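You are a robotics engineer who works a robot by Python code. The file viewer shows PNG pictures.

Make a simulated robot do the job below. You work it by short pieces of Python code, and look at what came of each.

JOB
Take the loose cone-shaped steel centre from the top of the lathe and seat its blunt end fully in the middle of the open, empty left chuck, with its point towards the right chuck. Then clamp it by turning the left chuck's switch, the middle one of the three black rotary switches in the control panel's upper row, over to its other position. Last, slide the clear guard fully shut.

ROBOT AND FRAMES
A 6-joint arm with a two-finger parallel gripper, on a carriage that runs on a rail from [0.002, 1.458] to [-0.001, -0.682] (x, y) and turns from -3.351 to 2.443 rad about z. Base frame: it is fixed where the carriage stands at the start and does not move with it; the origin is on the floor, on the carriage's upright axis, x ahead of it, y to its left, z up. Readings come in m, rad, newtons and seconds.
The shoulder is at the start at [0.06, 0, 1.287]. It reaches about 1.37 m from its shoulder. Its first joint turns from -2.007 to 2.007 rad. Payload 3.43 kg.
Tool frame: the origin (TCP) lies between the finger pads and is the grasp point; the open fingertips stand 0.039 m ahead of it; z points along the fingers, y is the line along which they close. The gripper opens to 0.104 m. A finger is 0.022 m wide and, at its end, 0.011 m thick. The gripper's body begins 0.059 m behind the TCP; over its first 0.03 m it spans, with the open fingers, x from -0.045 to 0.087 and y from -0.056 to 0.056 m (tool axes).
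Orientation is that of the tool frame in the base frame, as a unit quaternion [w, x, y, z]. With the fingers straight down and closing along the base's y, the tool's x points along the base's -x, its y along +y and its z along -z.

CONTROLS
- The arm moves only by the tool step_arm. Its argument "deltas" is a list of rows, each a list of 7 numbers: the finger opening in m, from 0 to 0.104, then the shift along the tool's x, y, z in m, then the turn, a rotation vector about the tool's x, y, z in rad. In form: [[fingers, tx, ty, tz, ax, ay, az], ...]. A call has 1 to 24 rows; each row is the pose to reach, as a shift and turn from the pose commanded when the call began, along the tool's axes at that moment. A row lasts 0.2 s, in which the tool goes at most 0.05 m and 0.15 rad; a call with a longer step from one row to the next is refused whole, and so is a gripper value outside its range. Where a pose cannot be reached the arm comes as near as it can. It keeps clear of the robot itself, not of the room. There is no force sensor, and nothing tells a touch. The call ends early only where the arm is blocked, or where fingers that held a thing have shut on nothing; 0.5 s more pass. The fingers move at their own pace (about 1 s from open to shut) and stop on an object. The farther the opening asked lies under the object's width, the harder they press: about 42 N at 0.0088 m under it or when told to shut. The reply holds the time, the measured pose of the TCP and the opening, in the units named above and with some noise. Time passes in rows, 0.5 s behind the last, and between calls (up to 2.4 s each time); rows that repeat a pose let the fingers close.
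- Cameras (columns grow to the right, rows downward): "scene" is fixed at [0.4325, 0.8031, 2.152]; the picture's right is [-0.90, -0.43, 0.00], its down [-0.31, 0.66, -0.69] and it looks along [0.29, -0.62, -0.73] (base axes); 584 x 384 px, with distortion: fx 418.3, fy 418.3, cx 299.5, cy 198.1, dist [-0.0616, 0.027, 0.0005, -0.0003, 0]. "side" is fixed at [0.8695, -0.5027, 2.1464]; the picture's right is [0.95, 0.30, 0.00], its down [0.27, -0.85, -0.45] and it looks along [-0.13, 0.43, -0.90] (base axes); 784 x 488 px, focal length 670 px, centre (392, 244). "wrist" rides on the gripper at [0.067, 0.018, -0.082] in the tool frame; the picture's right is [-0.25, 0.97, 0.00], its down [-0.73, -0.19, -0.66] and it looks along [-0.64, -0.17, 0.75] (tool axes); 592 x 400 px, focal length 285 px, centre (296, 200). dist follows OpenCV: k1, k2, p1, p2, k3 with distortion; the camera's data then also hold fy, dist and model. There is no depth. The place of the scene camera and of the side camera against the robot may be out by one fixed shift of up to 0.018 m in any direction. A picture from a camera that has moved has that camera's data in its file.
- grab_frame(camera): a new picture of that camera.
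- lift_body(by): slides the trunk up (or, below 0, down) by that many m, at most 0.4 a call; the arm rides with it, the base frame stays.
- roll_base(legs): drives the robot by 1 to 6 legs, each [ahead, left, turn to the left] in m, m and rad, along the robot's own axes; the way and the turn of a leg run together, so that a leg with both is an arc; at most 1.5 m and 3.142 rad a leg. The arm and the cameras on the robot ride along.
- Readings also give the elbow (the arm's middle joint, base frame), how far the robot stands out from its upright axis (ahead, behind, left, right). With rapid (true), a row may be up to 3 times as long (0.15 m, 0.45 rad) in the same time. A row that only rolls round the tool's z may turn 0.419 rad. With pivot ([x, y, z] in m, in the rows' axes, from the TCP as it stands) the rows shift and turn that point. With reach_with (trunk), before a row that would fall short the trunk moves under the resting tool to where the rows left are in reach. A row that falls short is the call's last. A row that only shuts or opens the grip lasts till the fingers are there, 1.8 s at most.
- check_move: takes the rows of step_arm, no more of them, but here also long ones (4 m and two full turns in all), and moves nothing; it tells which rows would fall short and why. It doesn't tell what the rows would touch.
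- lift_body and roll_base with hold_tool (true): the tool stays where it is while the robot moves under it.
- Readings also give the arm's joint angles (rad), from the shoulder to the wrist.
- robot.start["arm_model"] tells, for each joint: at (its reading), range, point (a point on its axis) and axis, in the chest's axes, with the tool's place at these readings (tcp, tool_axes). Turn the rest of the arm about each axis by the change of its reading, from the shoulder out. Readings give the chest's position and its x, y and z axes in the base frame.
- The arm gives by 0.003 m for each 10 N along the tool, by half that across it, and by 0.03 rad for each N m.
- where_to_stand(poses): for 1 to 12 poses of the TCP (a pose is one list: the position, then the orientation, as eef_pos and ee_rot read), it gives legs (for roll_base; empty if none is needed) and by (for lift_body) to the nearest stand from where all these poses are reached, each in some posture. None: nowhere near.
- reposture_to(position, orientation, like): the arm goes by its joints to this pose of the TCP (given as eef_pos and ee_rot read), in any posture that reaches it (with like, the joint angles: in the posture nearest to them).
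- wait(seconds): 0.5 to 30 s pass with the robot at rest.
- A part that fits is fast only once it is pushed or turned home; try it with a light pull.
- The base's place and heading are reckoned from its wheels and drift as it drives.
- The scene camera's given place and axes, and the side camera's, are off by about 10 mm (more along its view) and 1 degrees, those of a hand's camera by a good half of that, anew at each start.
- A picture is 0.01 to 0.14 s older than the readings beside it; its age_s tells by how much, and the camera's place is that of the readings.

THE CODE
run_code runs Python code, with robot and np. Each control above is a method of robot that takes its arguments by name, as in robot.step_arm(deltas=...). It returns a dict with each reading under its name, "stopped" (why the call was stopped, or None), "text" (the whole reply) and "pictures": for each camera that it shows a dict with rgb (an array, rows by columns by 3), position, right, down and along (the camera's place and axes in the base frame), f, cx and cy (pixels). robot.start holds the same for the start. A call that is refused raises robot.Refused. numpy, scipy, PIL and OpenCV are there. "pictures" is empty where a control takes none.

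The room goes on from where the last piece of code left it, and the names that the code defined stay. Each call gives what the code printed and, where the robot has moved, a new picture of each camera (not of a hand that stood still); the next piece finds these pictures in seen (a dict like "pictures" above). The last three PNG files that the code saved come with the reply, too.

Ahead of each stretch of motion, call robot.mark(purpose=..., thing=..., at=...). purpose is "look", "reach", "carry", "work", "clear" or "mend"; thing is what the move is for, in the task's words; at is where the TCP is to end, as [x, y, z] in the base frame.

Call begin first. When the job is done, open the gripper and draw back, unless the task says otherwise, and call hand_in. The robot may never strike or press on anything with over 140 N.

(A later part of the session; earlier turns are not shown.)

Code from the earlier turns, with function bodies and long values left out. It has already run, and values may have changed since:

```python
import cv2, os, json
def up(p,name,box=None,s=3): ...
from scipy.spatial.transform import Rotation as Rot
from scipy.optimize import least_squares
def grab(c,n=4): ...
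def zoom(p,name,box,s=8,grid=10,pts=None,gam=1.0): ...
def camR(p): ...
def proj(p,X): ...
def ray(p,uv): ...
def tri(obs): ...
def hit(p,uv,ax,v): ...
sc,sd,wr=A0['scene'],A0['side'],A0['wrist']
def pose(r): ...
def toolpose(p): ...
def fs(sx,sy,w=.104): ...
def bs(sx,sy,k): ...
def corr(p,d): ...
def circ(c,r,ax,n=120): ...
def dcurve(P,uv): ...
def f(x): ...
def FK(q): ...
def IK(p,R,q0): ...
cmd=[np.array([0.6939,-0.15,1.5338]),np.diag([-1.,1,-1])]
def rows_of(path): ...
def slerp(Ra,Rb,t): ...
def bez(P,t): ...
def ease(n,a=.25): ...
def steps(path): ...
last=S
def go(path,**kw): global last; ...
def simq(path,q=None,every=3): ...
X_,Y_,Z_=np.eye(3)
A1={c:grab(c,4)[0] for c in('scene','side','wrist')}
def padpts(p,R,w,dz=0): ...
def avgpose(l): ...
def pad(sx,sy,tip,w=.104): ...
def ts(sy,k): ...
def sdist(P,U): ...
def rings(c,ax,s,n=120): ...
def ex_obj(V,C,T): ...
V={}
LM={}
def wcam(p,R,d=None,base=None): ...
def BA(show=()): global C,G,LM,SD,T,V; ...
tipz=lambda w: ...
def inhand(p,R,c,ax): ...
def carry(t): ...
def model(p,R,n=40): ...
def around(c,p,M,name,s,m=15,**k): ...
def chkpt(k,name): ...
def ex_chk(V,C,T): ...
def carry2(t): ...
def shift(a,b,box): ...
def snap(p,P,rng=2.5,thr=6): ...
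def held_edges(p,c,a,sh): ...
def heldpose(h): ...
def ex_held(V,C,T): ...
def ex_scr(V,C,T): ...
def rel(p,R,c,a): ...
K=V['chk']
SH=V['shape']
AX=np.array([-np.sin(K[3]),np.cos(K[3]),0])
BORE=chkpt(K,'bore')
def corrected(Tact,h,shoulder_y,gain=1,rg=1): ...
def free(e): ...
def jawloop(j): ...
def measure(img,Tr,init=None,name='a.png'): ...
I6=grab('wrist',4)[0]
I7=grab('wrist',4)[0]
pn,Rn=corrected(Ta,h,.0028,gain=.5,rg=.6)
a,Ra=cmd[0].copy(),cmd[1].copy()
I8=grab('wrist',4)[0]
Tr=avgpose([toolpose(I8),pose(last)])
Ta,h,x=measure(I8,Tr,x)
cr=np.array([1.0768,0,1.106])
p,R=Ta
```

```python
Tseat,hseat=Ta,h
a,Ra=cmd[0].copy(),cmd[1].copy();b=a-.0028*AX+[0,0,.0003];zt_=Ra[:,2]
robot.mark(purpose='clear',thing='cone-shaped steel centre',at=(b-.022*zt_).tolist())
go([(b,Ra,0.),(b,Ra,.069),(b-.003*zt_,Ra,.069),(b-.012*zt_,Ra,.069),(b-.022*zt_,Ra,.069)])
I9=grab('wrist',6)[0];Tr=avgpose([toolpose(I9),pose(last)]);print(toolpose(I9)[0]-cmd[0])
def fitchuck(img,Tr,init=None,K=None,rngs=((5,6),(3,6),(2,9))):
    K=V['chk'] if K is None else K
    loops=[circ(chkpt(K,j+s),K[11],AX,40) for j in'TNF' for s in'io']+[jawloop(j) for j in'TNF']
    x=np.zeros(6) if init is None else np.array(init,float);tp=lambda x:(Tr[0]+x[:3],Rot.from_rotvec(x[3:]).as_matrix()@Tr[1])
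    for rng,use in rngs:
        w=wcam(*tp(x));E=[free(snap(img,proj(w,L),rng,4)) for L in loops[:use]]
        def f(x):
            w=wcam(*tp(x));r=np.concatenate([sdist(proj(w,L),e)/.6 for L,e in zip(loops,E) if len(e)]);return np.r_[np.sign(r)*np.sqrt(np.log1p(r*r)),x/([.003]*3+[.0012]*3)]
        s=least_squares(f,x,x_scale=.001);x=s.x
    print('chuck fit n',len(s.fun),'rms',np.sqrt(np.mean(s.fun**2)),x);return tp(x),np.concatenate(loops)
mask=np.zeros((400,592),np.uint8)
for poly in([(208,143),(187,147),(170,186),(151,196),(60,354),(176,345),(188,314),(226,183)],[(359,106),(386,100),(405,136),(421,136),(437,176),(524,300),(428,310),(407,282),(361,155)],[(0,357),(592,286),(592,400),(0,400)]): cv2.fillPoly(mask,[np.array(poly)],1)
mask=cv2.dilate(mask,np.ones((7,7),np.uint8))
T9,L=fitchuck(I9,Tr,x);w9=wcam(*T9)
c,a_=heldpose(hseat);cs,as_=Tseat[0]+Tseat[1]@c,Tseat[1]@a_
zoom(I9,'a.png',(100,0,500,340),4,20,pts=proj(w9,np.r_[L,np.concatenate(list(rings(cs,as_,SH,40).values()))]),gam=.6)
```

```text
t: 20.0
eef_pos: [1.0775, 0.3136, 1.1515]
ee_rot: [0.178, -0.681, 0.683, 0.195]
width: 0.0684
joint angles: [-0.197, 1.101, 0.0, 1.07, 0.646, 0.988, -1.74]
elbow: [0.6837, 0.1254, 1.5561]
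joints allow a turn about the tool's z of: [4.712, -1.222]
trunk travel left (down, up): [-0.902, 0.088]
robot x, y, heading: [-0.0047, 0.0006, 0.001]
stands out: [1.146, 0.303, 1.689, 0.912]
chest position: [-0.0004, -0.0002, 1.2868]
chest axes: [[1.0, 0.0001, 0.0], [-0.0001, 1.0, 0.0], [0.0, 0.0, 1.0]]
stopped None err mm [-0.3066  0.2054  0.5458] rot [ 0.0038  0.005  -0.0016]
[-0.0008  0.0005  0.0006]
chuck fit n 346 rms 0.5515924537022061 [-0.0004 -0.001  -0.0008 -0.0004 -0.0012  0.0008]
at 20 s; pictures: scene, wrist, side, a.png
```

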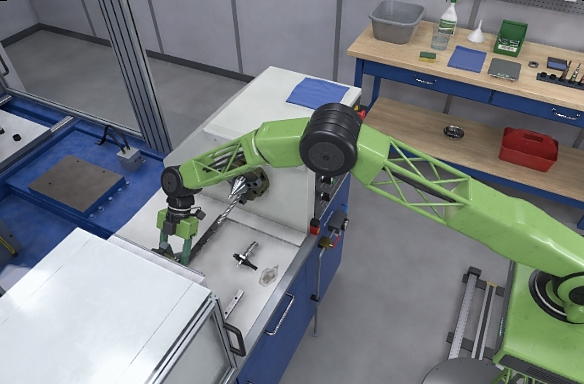

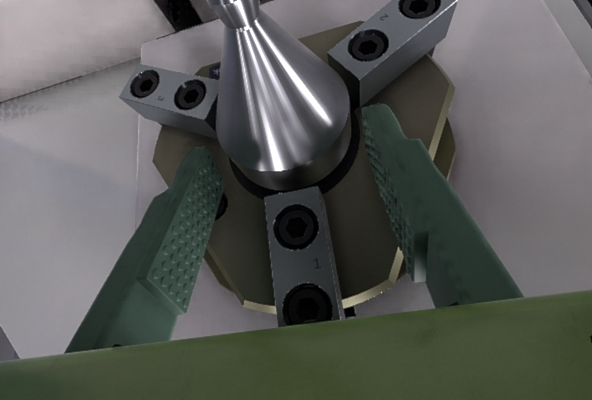

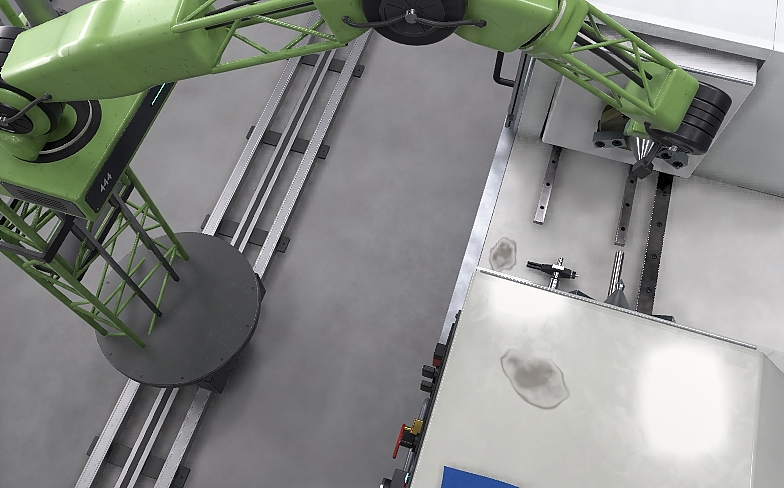

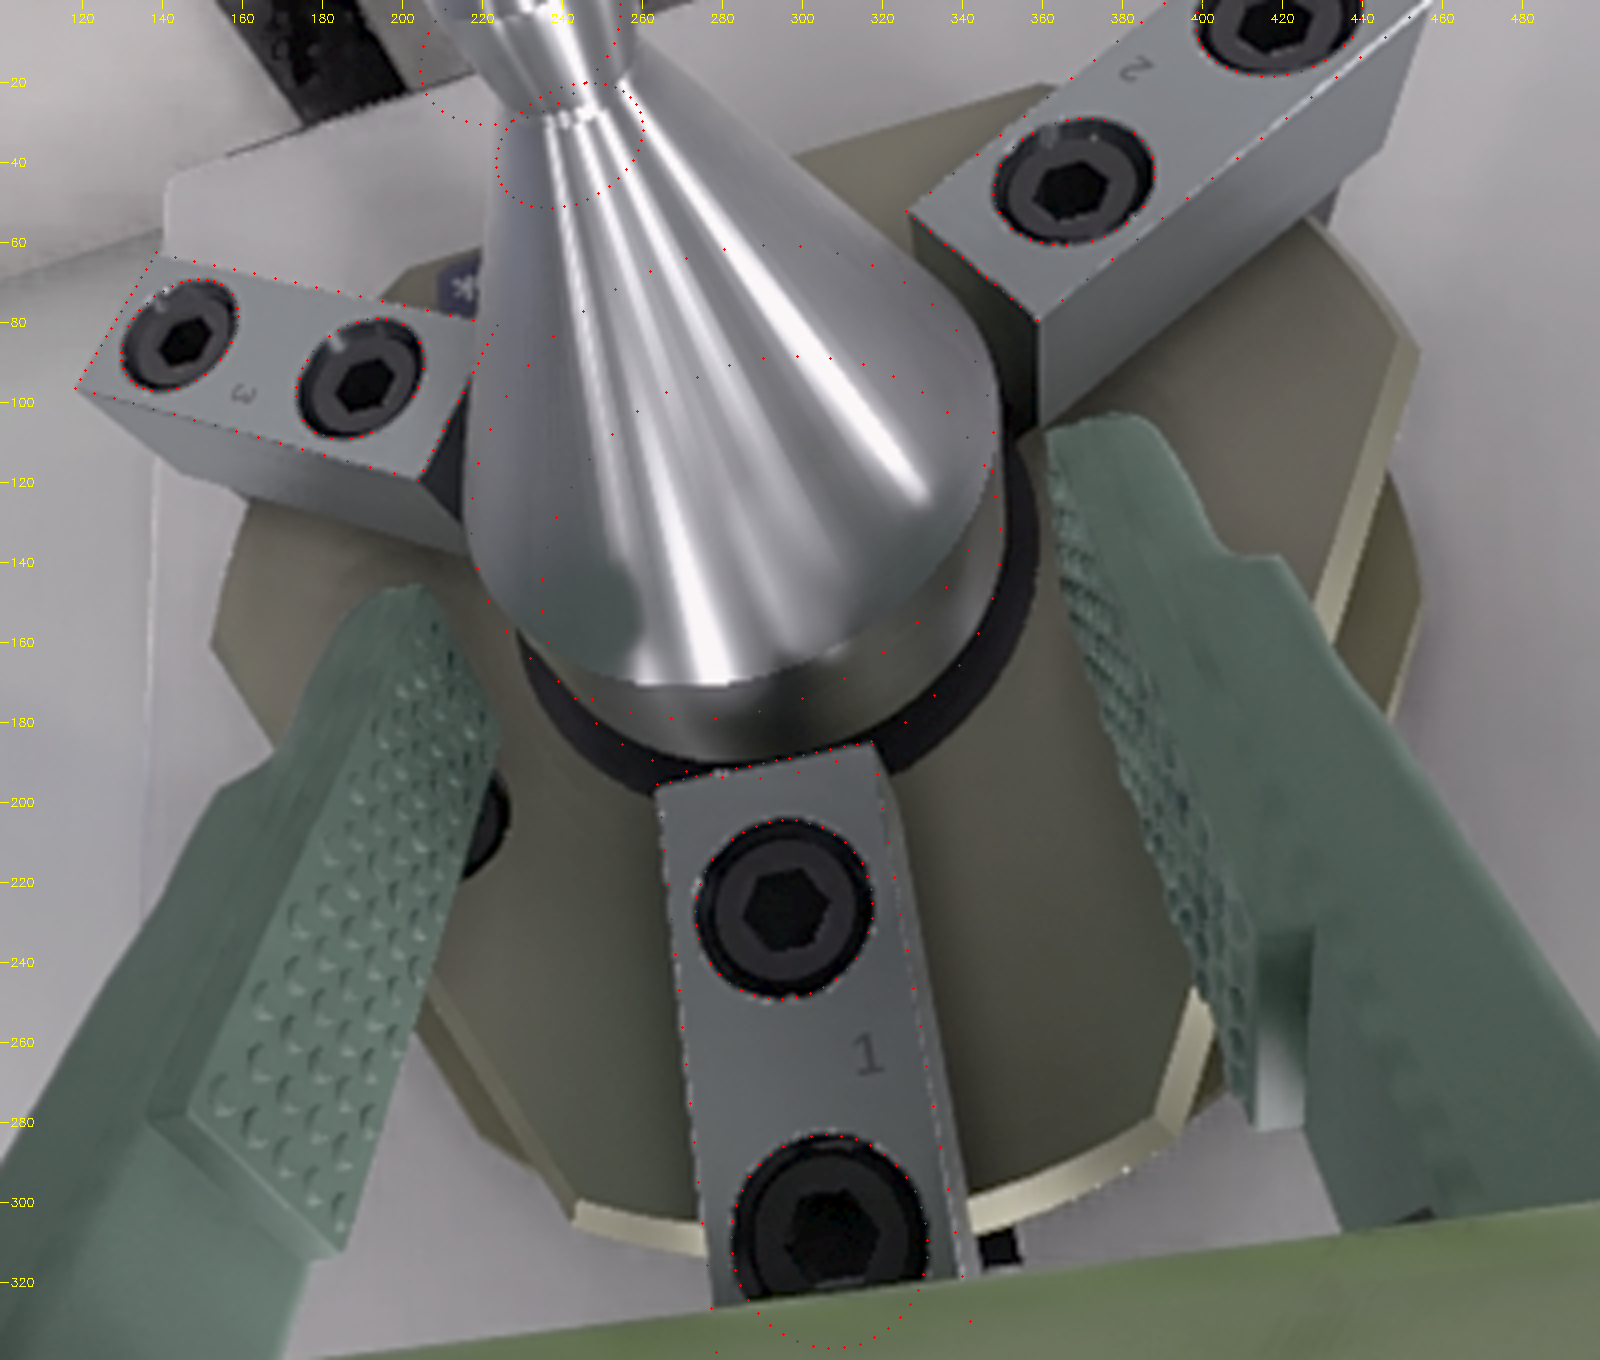

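```python
E9={'top':[(215.3,124),(218,140),(228,156),(242,166),(260,170.7),(282,170.3),(308,163.2),(335,141),(347,116),(350,103),(346,86)],
'bot':[(243,176),(256,185.5),(272,189.8),(290,189),(318,178.5),(336,164),(347,147),(350.7,130)],'neck':[(225,24),(238,30.3),(245,29),(254,22.5),(258.5,10)],'bulb':[(222,5.3),(234,3.8),(212,2)]}
def objpose(x): a=np.array([x[3],-1,x[4]]);return BORE+x[:3],a/np.linalg.norm(a)
def fitobj(w,E,x0):
    def g(x):
        Rr=rings(*objpose(x),SH);return np.concatenate([sdist(proj(w,Rr[k]),np.array(v)) for k,v in E.items() if len(v)])
    s=least_squares(g,x0,x_scale=.001,loss='soft_l1');c,a=objpose(s.x)
    print('rms',np.sqrt(np.mean(s.fun**2)),'rim',1e3*(c-BORE),'shoulder',1e3*(c+SH[1]*a-BORE),'end',1e3*(c-.045*a-BORE),'tilt deg',np.degrees(s.x[3:]),'shoulder edge nearest',1e3*(rings(c,a,SH)['bot'][:,1].max()-BORE[1]));return s.x
x9=fitobj(w9,E9,[0,-.024,-.003,0,-.08])
zoom(I9,'a.png',(190,0,380,210),7,10,pts=proj(w9,np.concatenate(list(rings(*objpose(x9),SH,60).values()))),gam=.6)
zoom(wr,'b.png',(150,60,320,150),10,10,gam=.55)
zoom(sc,'c.png',(305,125,365,215),14,5,gam=.55)
```

```text
rms 1.0652067879498306 rim [ -0.5498 -25.4537  -1.1124] shoulder [-0.0261 -4.4855 -0.0955] end [ 0.5724 19.4795  1.0668] tilt deg [-1.4309 -2.7787] shoulder edge nearest -2.76624736240616
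at 20 s; pictures: a.png, b.png, c.png
```

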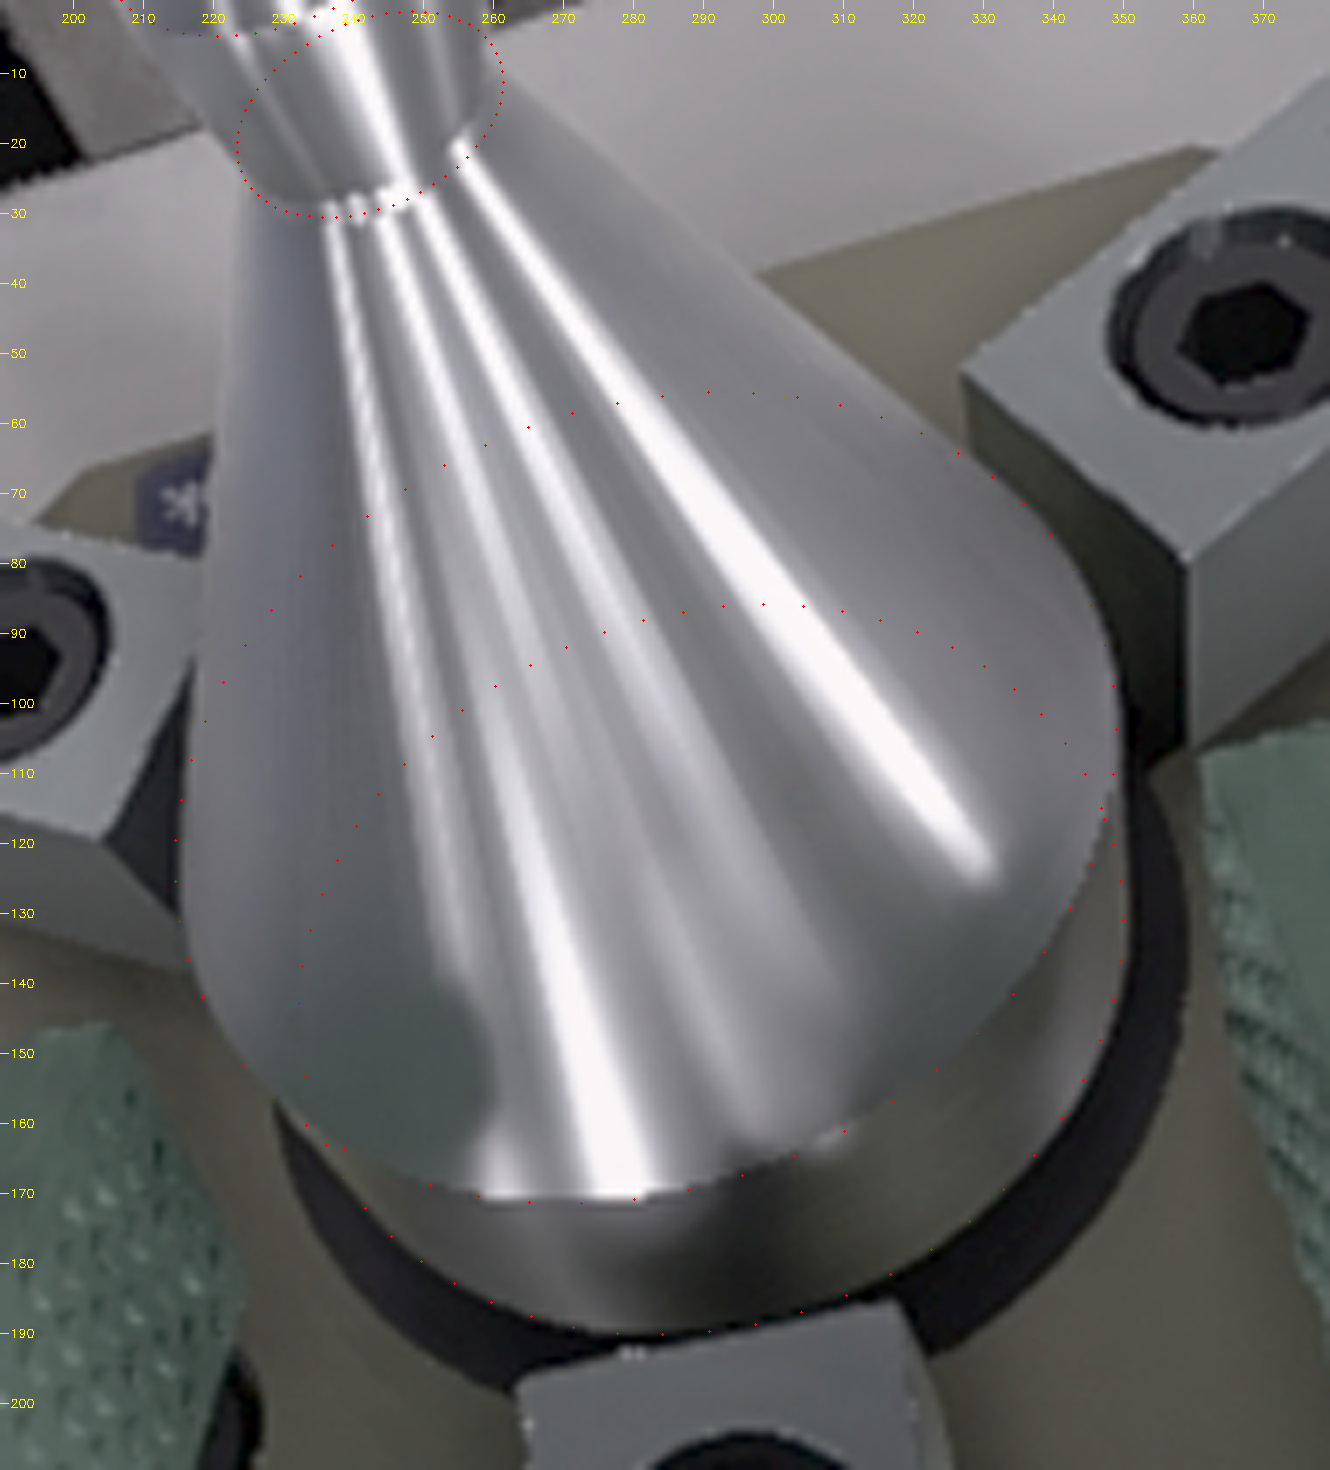

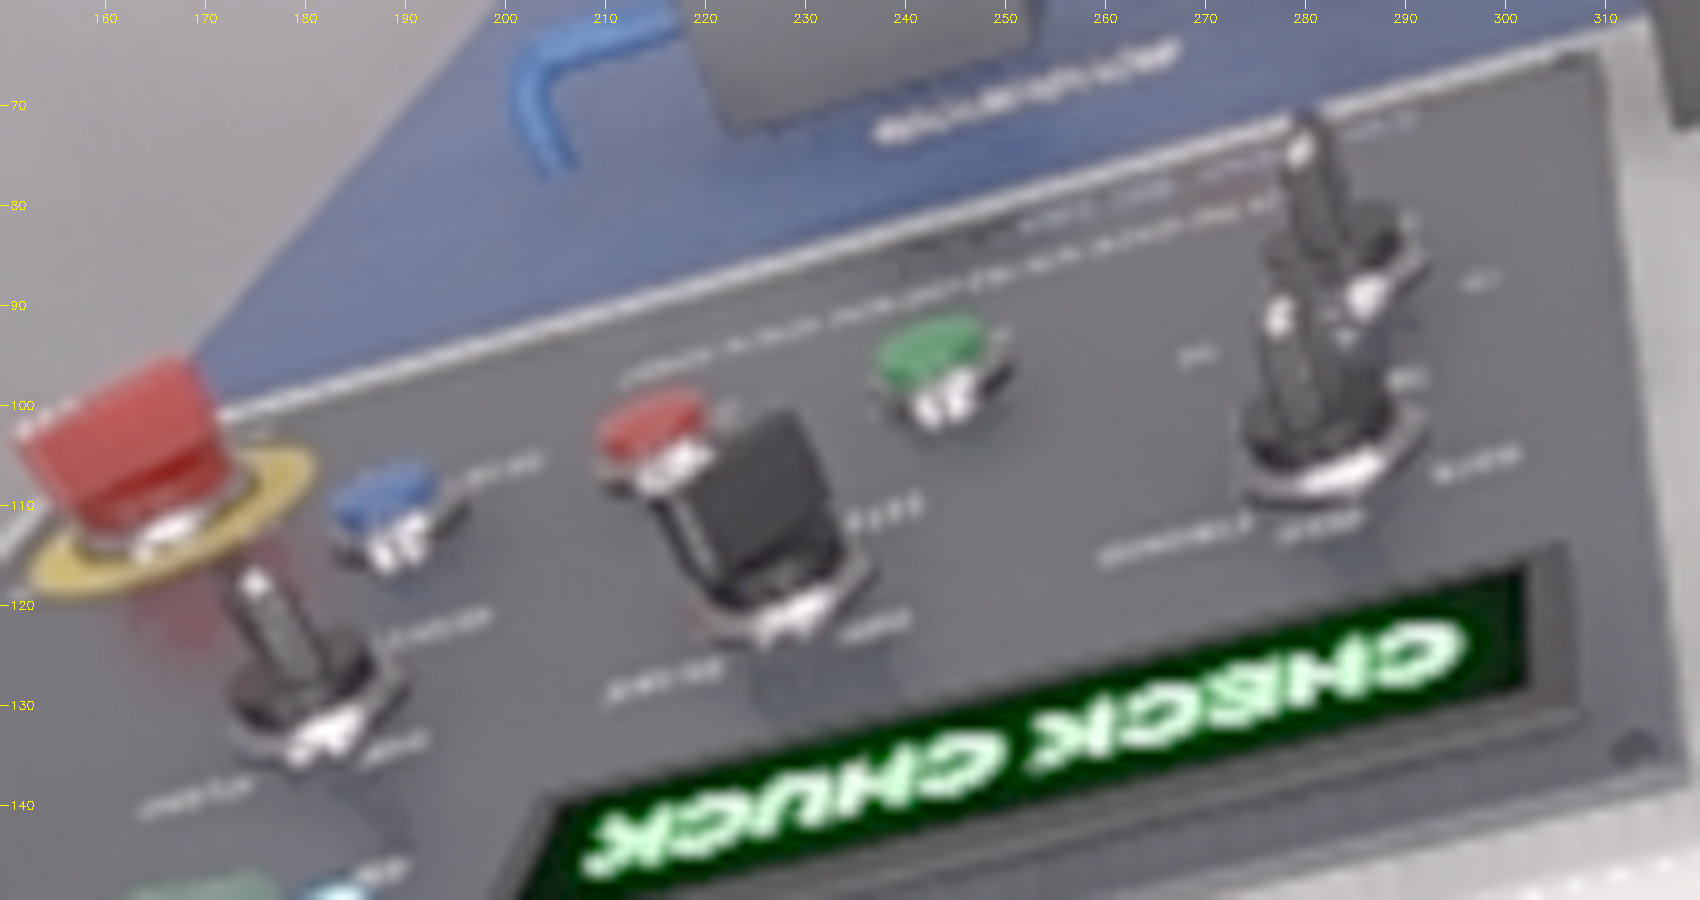

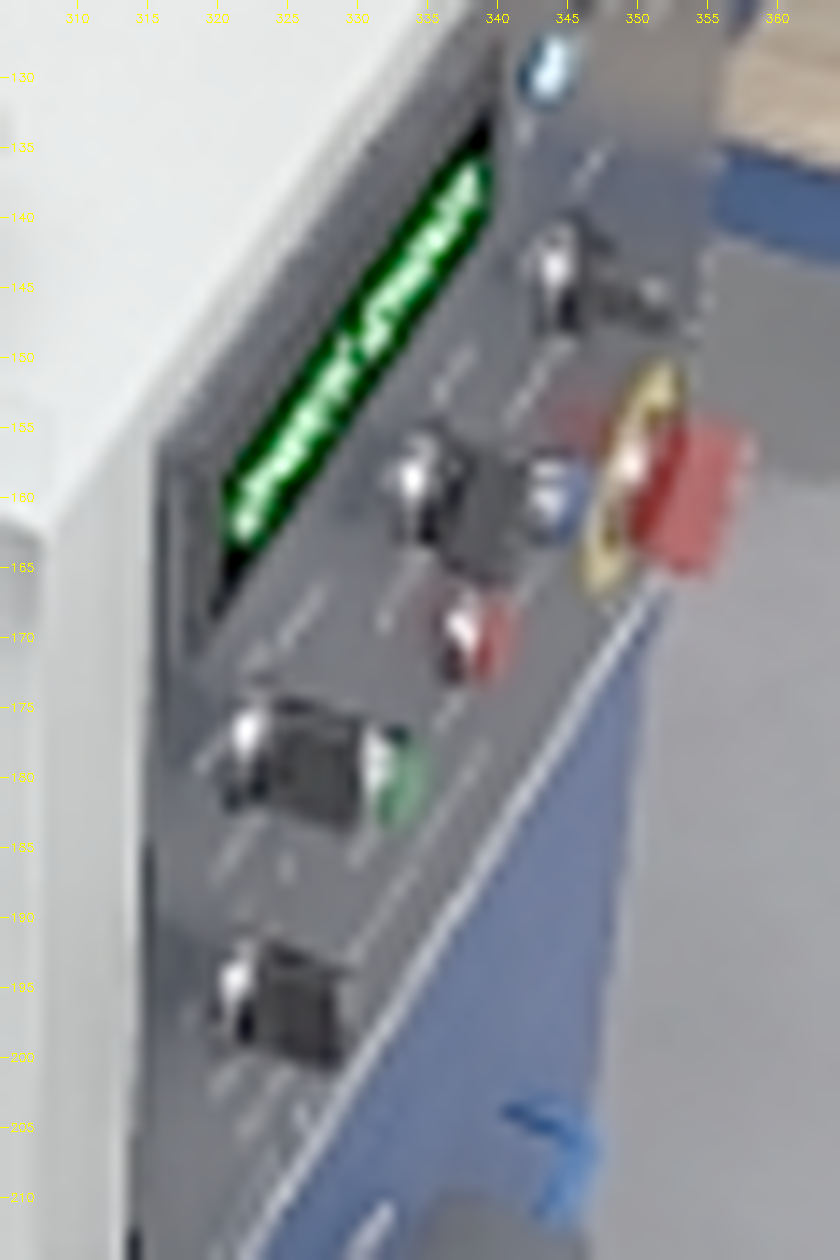

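```python
from scipy.spatial import ConvexHull
def hullpts(w,c,a,n=160):
    Rr=rings(c,a,SH,120);P=proj(w,np.r_[Rr['top'],Rr['bot'],Rr['neck']]);P=P[ConvexHull(P).vertices];Q=np.r_[P,P[:1]];s=np.r_[0,np.cumsum(np.linalg.norm(np.diff(Q,axis=0),axis=1))];t=np.linspace(0,s[-1],n,endpoint=False)
    return np.c_[np.interp(t,s,Q[:,0]),np.interp(t,s,Q[:,1])],P
def refine(img,w,x,its=3,rng=2.5,usemask=True):
    for it in range(its):
        c,a=objpose(x);Rr=rings(c,a,SH,72);E={}
        for k in('top','bulb','neck'):
            X=Rr[k];n=X-X.mean(0);n/=np.linalg.norm(n,axis=1)[:,None];v=w['position']-X;v/=np.linalg.norm(v,axis=1)[:,None];vis=(n*v).sum(1)>.15
            P=proj(w,X);e=snap(img,P,rng,4);E[k]=e[[vis[np.linalg.norm(P-q,axis=1).argmin()] for q in e]] if len(e) else e
        H=snap(img,hullpts(w,c,a)[0],rng,4);nk=proj(w,Rr['neck']);H=H[np.linalg.norm(H-nk.mean(0),axis=1)>1.5*np.linalg.norm(nk-nk.mean(0),axis=1).max()]
        if usemask: H=free(H)
        def g(x):
            c,a=objpose(x);Rr=rings(c,a,SH);return np.concatenate([sdist(proj(w,Rr[k]),v) for k,v in E.items() if len(v)]+[sdist(hullpts(w,c,a)[1],H)])
        s=least_squares(g,x,x_scale=.001,loss='cauchy',f_scale=.4);x=s.x
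    c,a=objpose(x)
    print('n',len(s.fun),'mad',np.median(np.abs(s.fun)),'rim',1e3*(c-BORE),'shoulder',1e3*(c+SH[1]*a-BORE),'end',1e3*(c-.045*a-BORE),'tilt deg',np.degrees(x[3:]),'edge',1e3*(rings(c,a,SH)['bot'][:,1].max()-BORE[1]));return x
x9=refine(I9,w9,x9)
refine(I9,w9,x9+[0,.001,-.0008,0,-.01])
x8=refine(I8,wcam(*Tseat),np.r_[cs-BORE,as_[0],as_[2]])
zoom(I9,'a.png',(190,0,380,210),7,10,pts=np.r_[hullpts(w9,*objpose(x9))[0],proj(w9,np.concatenate(list(rings(*objpose(x9),SH,60).values())))],gam=.6)
S9=grab('side',6)[0]
c,a=objpose(x9);M=np.concatenate(list(rings(c,a,SH,40).values())+[[c+.0685*a]]);around(C['side'],S9,M,'b.png',14,gam=.7)
```

```text
n 174 mad 0.20729334384402842 rim [ -0.6284 -24.9681  -1.3242] shoulder [-0.2959 -4.0079 -0.0877] end [ 0.0841 19.9482  1.3256] tilt deg [-0.9088 -3.3802] edge -2.083194455092141
n 174 mad 0.20871717067646678 rim [ -0.6298 -24.967   -1.3252] shoulder [-0.2948 -4.0069 -0.0879] end [ 0.0882 19.9491  1.3262] tilt deg [-0.9159 -3.3822] edge -2.0801266392023177
n 151 mad 0.2105664834217953 rim [  0.3109 -21.6345   0.0898] shoulder [ 0.295  -0.6352  0.0759] end [ 0.2769 23.3654  0.0601] tilt deg [0.0432 0.0378] edge -0.6036185389608484
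at 20 s; pictures: a.png, b.png
```

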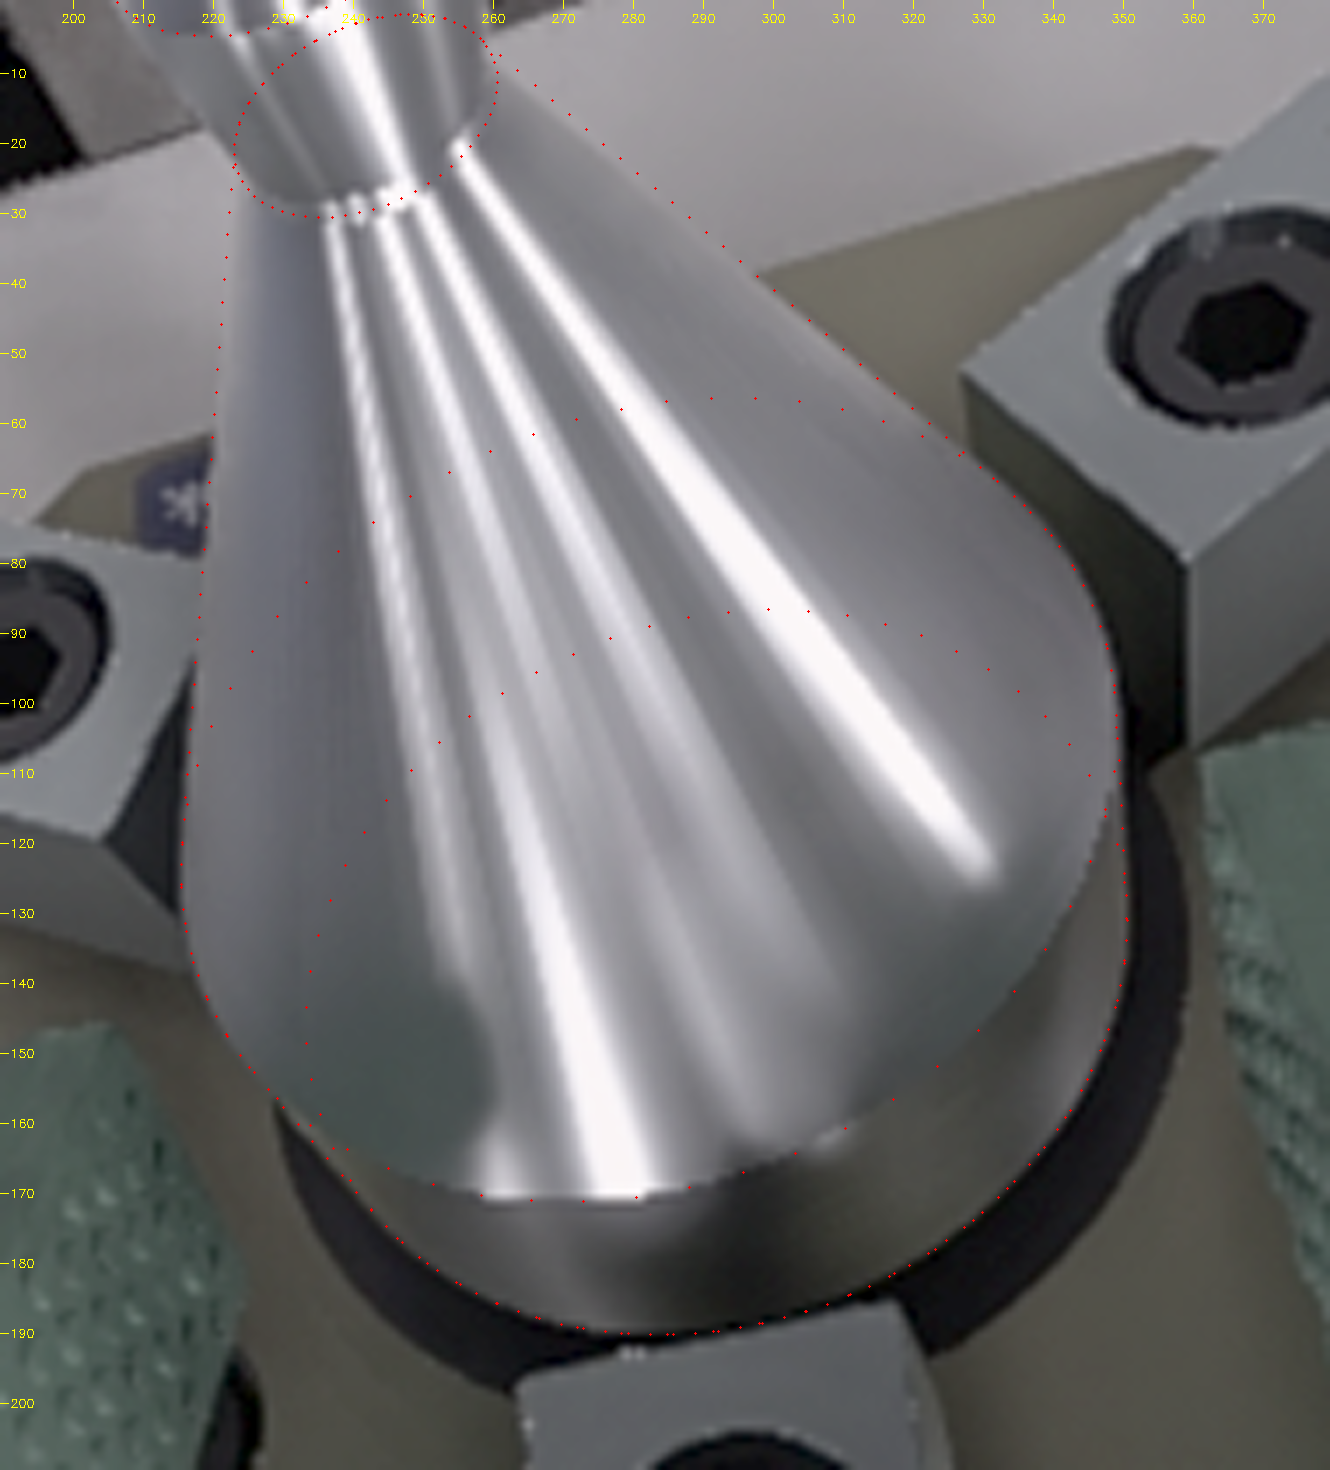

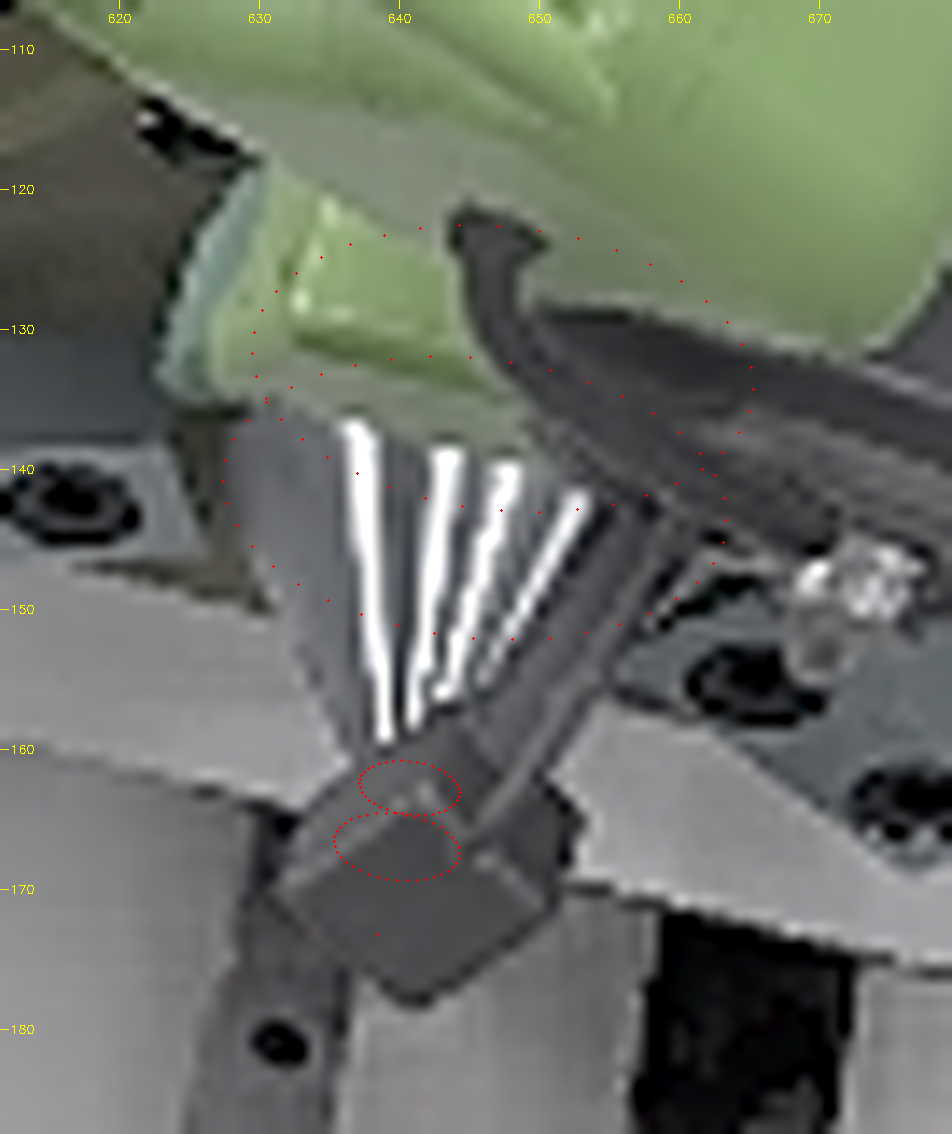

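```python
off=T9[0]-cmd[0];print(off)
wn=.052;Ra=cmd[1].copy();cor=np.array([-.0106,0,tipz(wn)])
dy=(SH[0]-wn/2)/((SH[0]-SH[4])/SH[5])
def at(y,z): return BORE+[-.0004,y,z]-T9[1]@cor-off
yend=-.02165-dy
a=cmd[0].copy();p1=at(yend-.008,-.002);p2=at(yend,-.0015);print(p1-a,p2-a)
robot.mark(purpose='work',thing='press the centre home in the left chuck',at=p2.tolist())
mid=np.array([a[0],p1[1]-.004,a[2]-.012])
path=[(bez([a,mid,p1],t),Ra,w) for t,w in((.2,.069),(.5,.060),(.8,wn),(1,wn))]+[(bez([p1,p2],t),Ra,wn) for t in(.35,.62,.83,1)]
go(path)
I10=grab('wrist',6)[0];Tr=avgpose([toolpose(I10),pose(last)])
def setmask(w):
    global mask
    mask=np.zeros((400,592),np.uint8);w0_=wcam(np.zeros(3),np.eye(3));dz=tipz(w)
    for sy in(1,-1):
        for t,z0,z1 in((.011,0,-.09),(.0145,-.025,-.09)):
            P=proj(w0_,[[sx*.011,sy*(w/2+tt),dz+z] for sx in(1,-1) for tt in(0,t) for z in(z0,z1)]);cv2.fillConvexPoly(mask,cv2.convexHull(P.astype(np.int32)),1)
    cv2.fillPoly(mask,[np.array([(0,357),(592,286),(592,400),(0,400)])],1);mask=cv2.dilate(mask,np.ones((7,7),np.uint8))
setmask(last['width'])
T10,L=fitchuck(I10,Tr,[0,-.001,-.001,0,0,0]);w10=wcam(*T10);print(T10[0]-cmd[0])
for x0 in(x9,(x9+x8)/2,x8): x10=refine(I10,w10,refine(I10,w10,x0,2,6))
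zoom(I10,'a.png',(130,0,470,320),5,20,pts=proj(w10,np.r_[L,np.concatenate(list(rings(*objpose(x10),SH,40).values()))]),gam=.6)
```

```text
[-0.001  -0.0007 -0.0002]
[-0.     -0.0263 -0.0269] [-0.     -0.0183 -0.0264]
t: 21.8
eef_pos: [1.0766, 0.2931, 1.1251]
ee_rot: [-0.175, 0.683, -0.682, -0.195]
width: 0.0519
joint angles: [-0.178, 1.121, 0.0, 1.084, 0.653, 0.974, -1.778]
elbow: [0.6911, 0.1136, 1.5428]
joints allow a turn about the tool's z of: [4.712, -1.222]
trunk travel left (down, up): [-0.902, 0.088]
robot x, y, heading: [-0.0047, 0.0005, 0.001]
stands out: [1.148, 0.304, 1.689, 0.912]
chest position: [-0.0005, -0.0006, 1.2868]
chest axes: [[1.0, -0.0005, 0.0001], [0.0005, 1.0, 0.0003], [-0.0001, -0.0003, 1.0]]
stopped None err mm [-1.161  -1.9992  0.5202] rot [-0.0006  0.0079  0.0037]
chuck fit n 255 rms 0.4915266843540708 [-0.0004 -0.0013 -0.0011 -0.0004 -0.0018 -0.0016]
[-0.0009 -0.0038 -0.0005]
n 157 mad 0.19158453460819796 rim [ -0.5787 -25.0535  -1.6643] shoulder [-0.2636 -4.0959 -0.3793] end [ 0.0966 19.8571  1.0894] tilt deg [-0.8615 -3.513 ] edge -2.107727233943868
n 153 mad 0.12639989742901908 rim [ -0.5744 -25.0372  -1.6626] shoulder [-0.262  -4.0798 -0.3744] end [ 0.0951 19.873   1.098 ] tilt deg [-0.8541 -3.5219] edge -2.0879414513541583
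n 157 mad 0.18054143050063745 rim [ -0.5841 -25.0832  -1.6503] shoulder [-0.2702 -4.1249 -0.3757] end [ 0.0885 19.8288  1.081 ] tilt deg [-0.8581 -3.4844] edge -2.152298154293686
n 153 mad 0.12252494155150857 rim [ -0.5742 -25.0362  -1.6637] shoulder [-0.2621 -4.0788 -0.3754] end [ 0.0945 19.8741  1.097 ] tilt deg [-0.853 -3.522] edge -2.0869660270598778
n 138 mad 0.45368067692231184 rim [ -0.9616 -25.2194  -0.774 ] shoulder [-0.2565 -4.232  -0.7532] end [ 0.5493 19.7552 -0.7295] tilt deg [-1.9249 -0.0567] edge -3.17199033886989
n 123 mad 0.29743708267928975 rim [ -1.0703 -25.3461  -0.739 ] shoulder [-0.1394 -4.3675 -0.6935] end [ 0.9245 19.6095 -0.6414] tilt deg [-2.5423 -0.1245] edge -2.9666951832217348
at 22 s; pictures: scene, wrist, side, a.png
```

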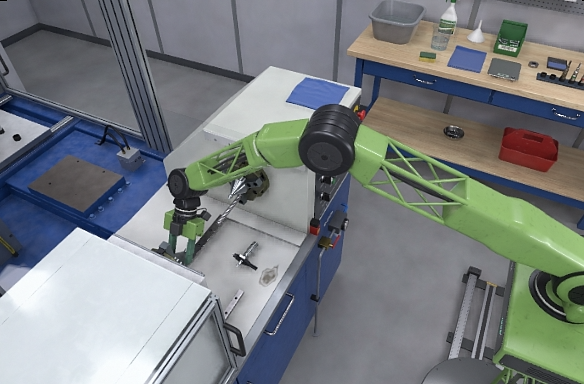

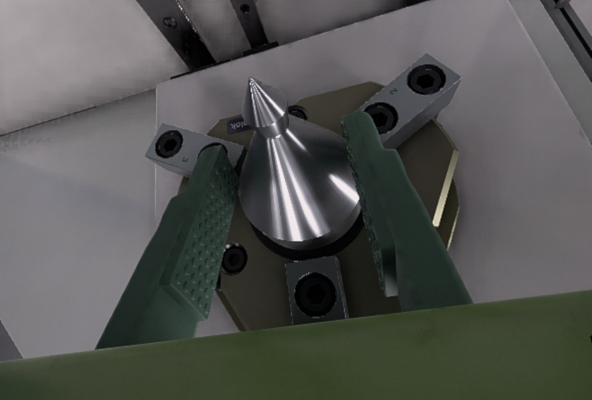

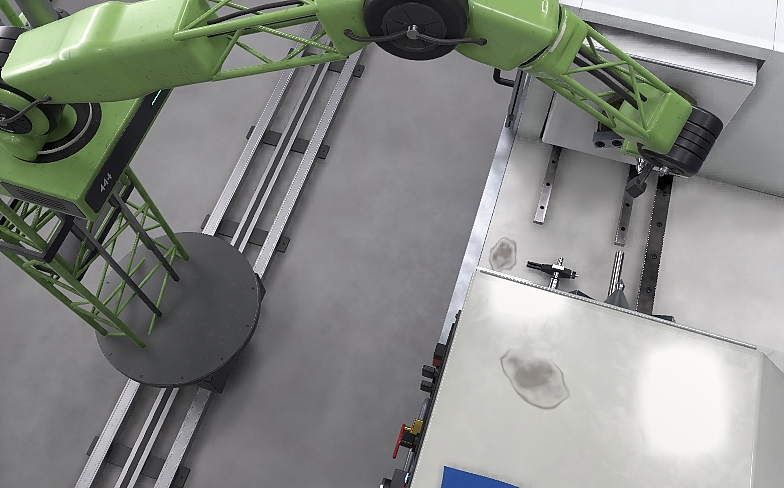

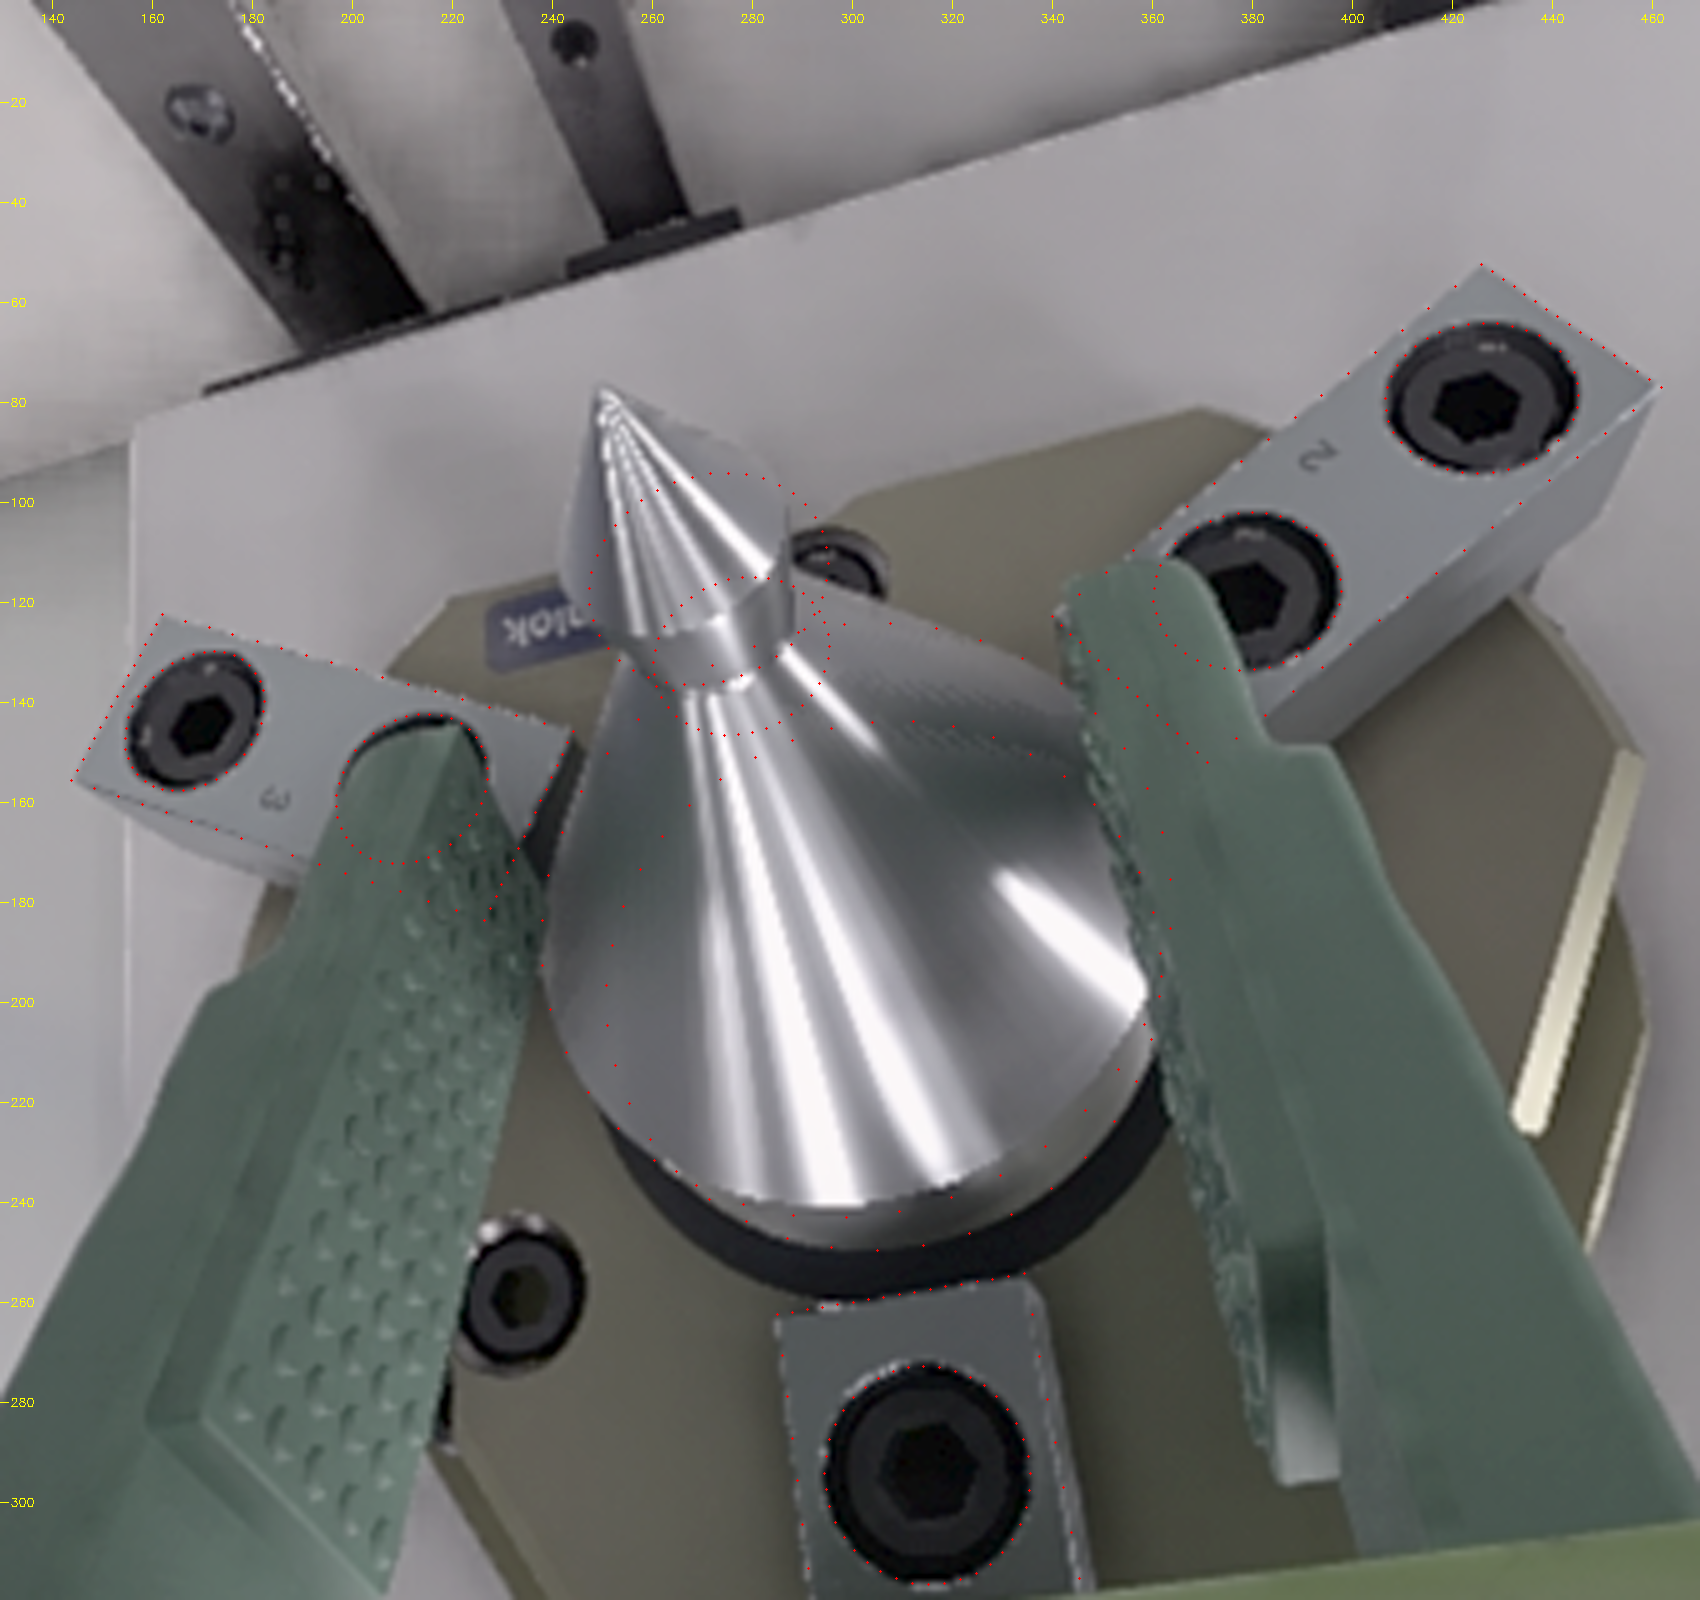

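```python
a=cmd[0].copy();p3=a+[0,.0035,.002]
robot.mark(purpose='work',thing='press the centre home in the left chuck',at=p3.tolist())
go([(a+d,Ra,wn) for d in([0,.0008,.001],[0,.002,.0018],[0,.0035,.002])])
def look(inits,name='a.png'):
    I=grab('wrist',6)[0];Tr=avgpose([toolpose(I),pose(last)]);setmask(last['width'])
    T_,L=fitchuck(I,Tr,[0,-.001,-.001,0,0,0]);w=wcam(*T_);print('act-cmd',T_[0]-cmd[0])
    xs=[refine(I,w,refine(I,w,x0,2,6)) for x0 in inits]
    zoom(I,name,(130,0,470,320),5,20,pts=proj(w,np.r_[L,np.concatenate(list(rings(*objpose(xs[-1]),SH,40).values()))]),gam=.6)
    return I,T_,xs
I11,T11,xs=look([x9,x8,(x9+x8)/2])
```

```text
t: 22.6
eef_pos: [1.0772, 0.2943, 1.1257]
ee_rot: [-0.176, 0.683, -0.682, -0.191]
width: 0.0526
joint angles: [-0.182, 1.119, 0.0, 1.087, 0.648, 0.965, -1.775]
elbow: [0.691, 0.1135, 1.549]
joints allow a turn about the tool's z of: [4.712, -1.222]
trunk travel left (down, up): [-0.902, 0.088]
robot x, y, heading: [-0.0047, 0.0006, 0.001]
stands out: [1.147, 0.304, 1.689, 0.912]
chest position: [0.0, -0.0004, 1.2872]
chest axes: [[1.0, -0.0004, 0.0], [0.0004, 1.0, 0.0005], [0.0, -0.0005, 1.0]]
stopped None err mm [-0.561  -4.2992 -0.8798] rot [-0.0047  0.0011  0.0018]
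chuck fit n 274 rms 0.5330460452648192 [-0.0008 -0.0005 -0.0012  0.0002  0.0034 -0.0014]
act-cmd [-0.0008 -0.0052 -0.001 ]
n 160 mad 0.18979227789034891 rim [ -0.2308 -23.7657  -1.3538] shoulder [-0.0567 -2.798  -0.2147] end [ 0.1424 21.1665  1.0871] tilt deg [-0.4759 -3.1126] edge -1.066039403714747
n 157 mad 0.19293191333412749 rim [ -0.2316 -23.7608  -1.347 ] shoulder [-0.0561 -2.7934 -0.203 ] end [ 0.1445 21.1709  1.1044] tilt deg [-0.4796 -3.126 ] edge -1.0537860718718428
n 144 mad 0.4291710730719515 rim [ -0.6591 -24.0679  -0.4935] shoulder [ 0.0014 -3.0791 -0.5554] end [ 0.7562 20.9097 -0.6262] tilt deg [-1.8029  0.1691] edge -2.0820700321672048
n 122 mad 0.31783592776850783 rim [ -0.7076 -24.0831  -0.3885] shoulder [ 0.0419 -3.0978 -0.5438] end [ 0.8985 20.887  -0.7214] tilt deg [-2.0463  0.4241] edge -1.947260827765973
n 160 mad 0.1815950957032912 rim [ -0.2348 -23.7942  -1.3433] shoulder [-0.06   -2.8263 -0.2078] end [ 0.1398 21.1385  1.09  ] tilt deg [-0.4776 -3.1028] edge -1.0994417458887185
n 157 mad 0.19498067048946682 rim [ -0.2338 -23.7545  -1.3487] shoulder [-0.0589 -2.7871 -0.2046] end [ 0.1409 21.1771  1.1031] tilt deg [-0.4778 -3.1265] edge -1.0474489996680214
at 23 s; pictures: scene, wrist, side, a.png
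```

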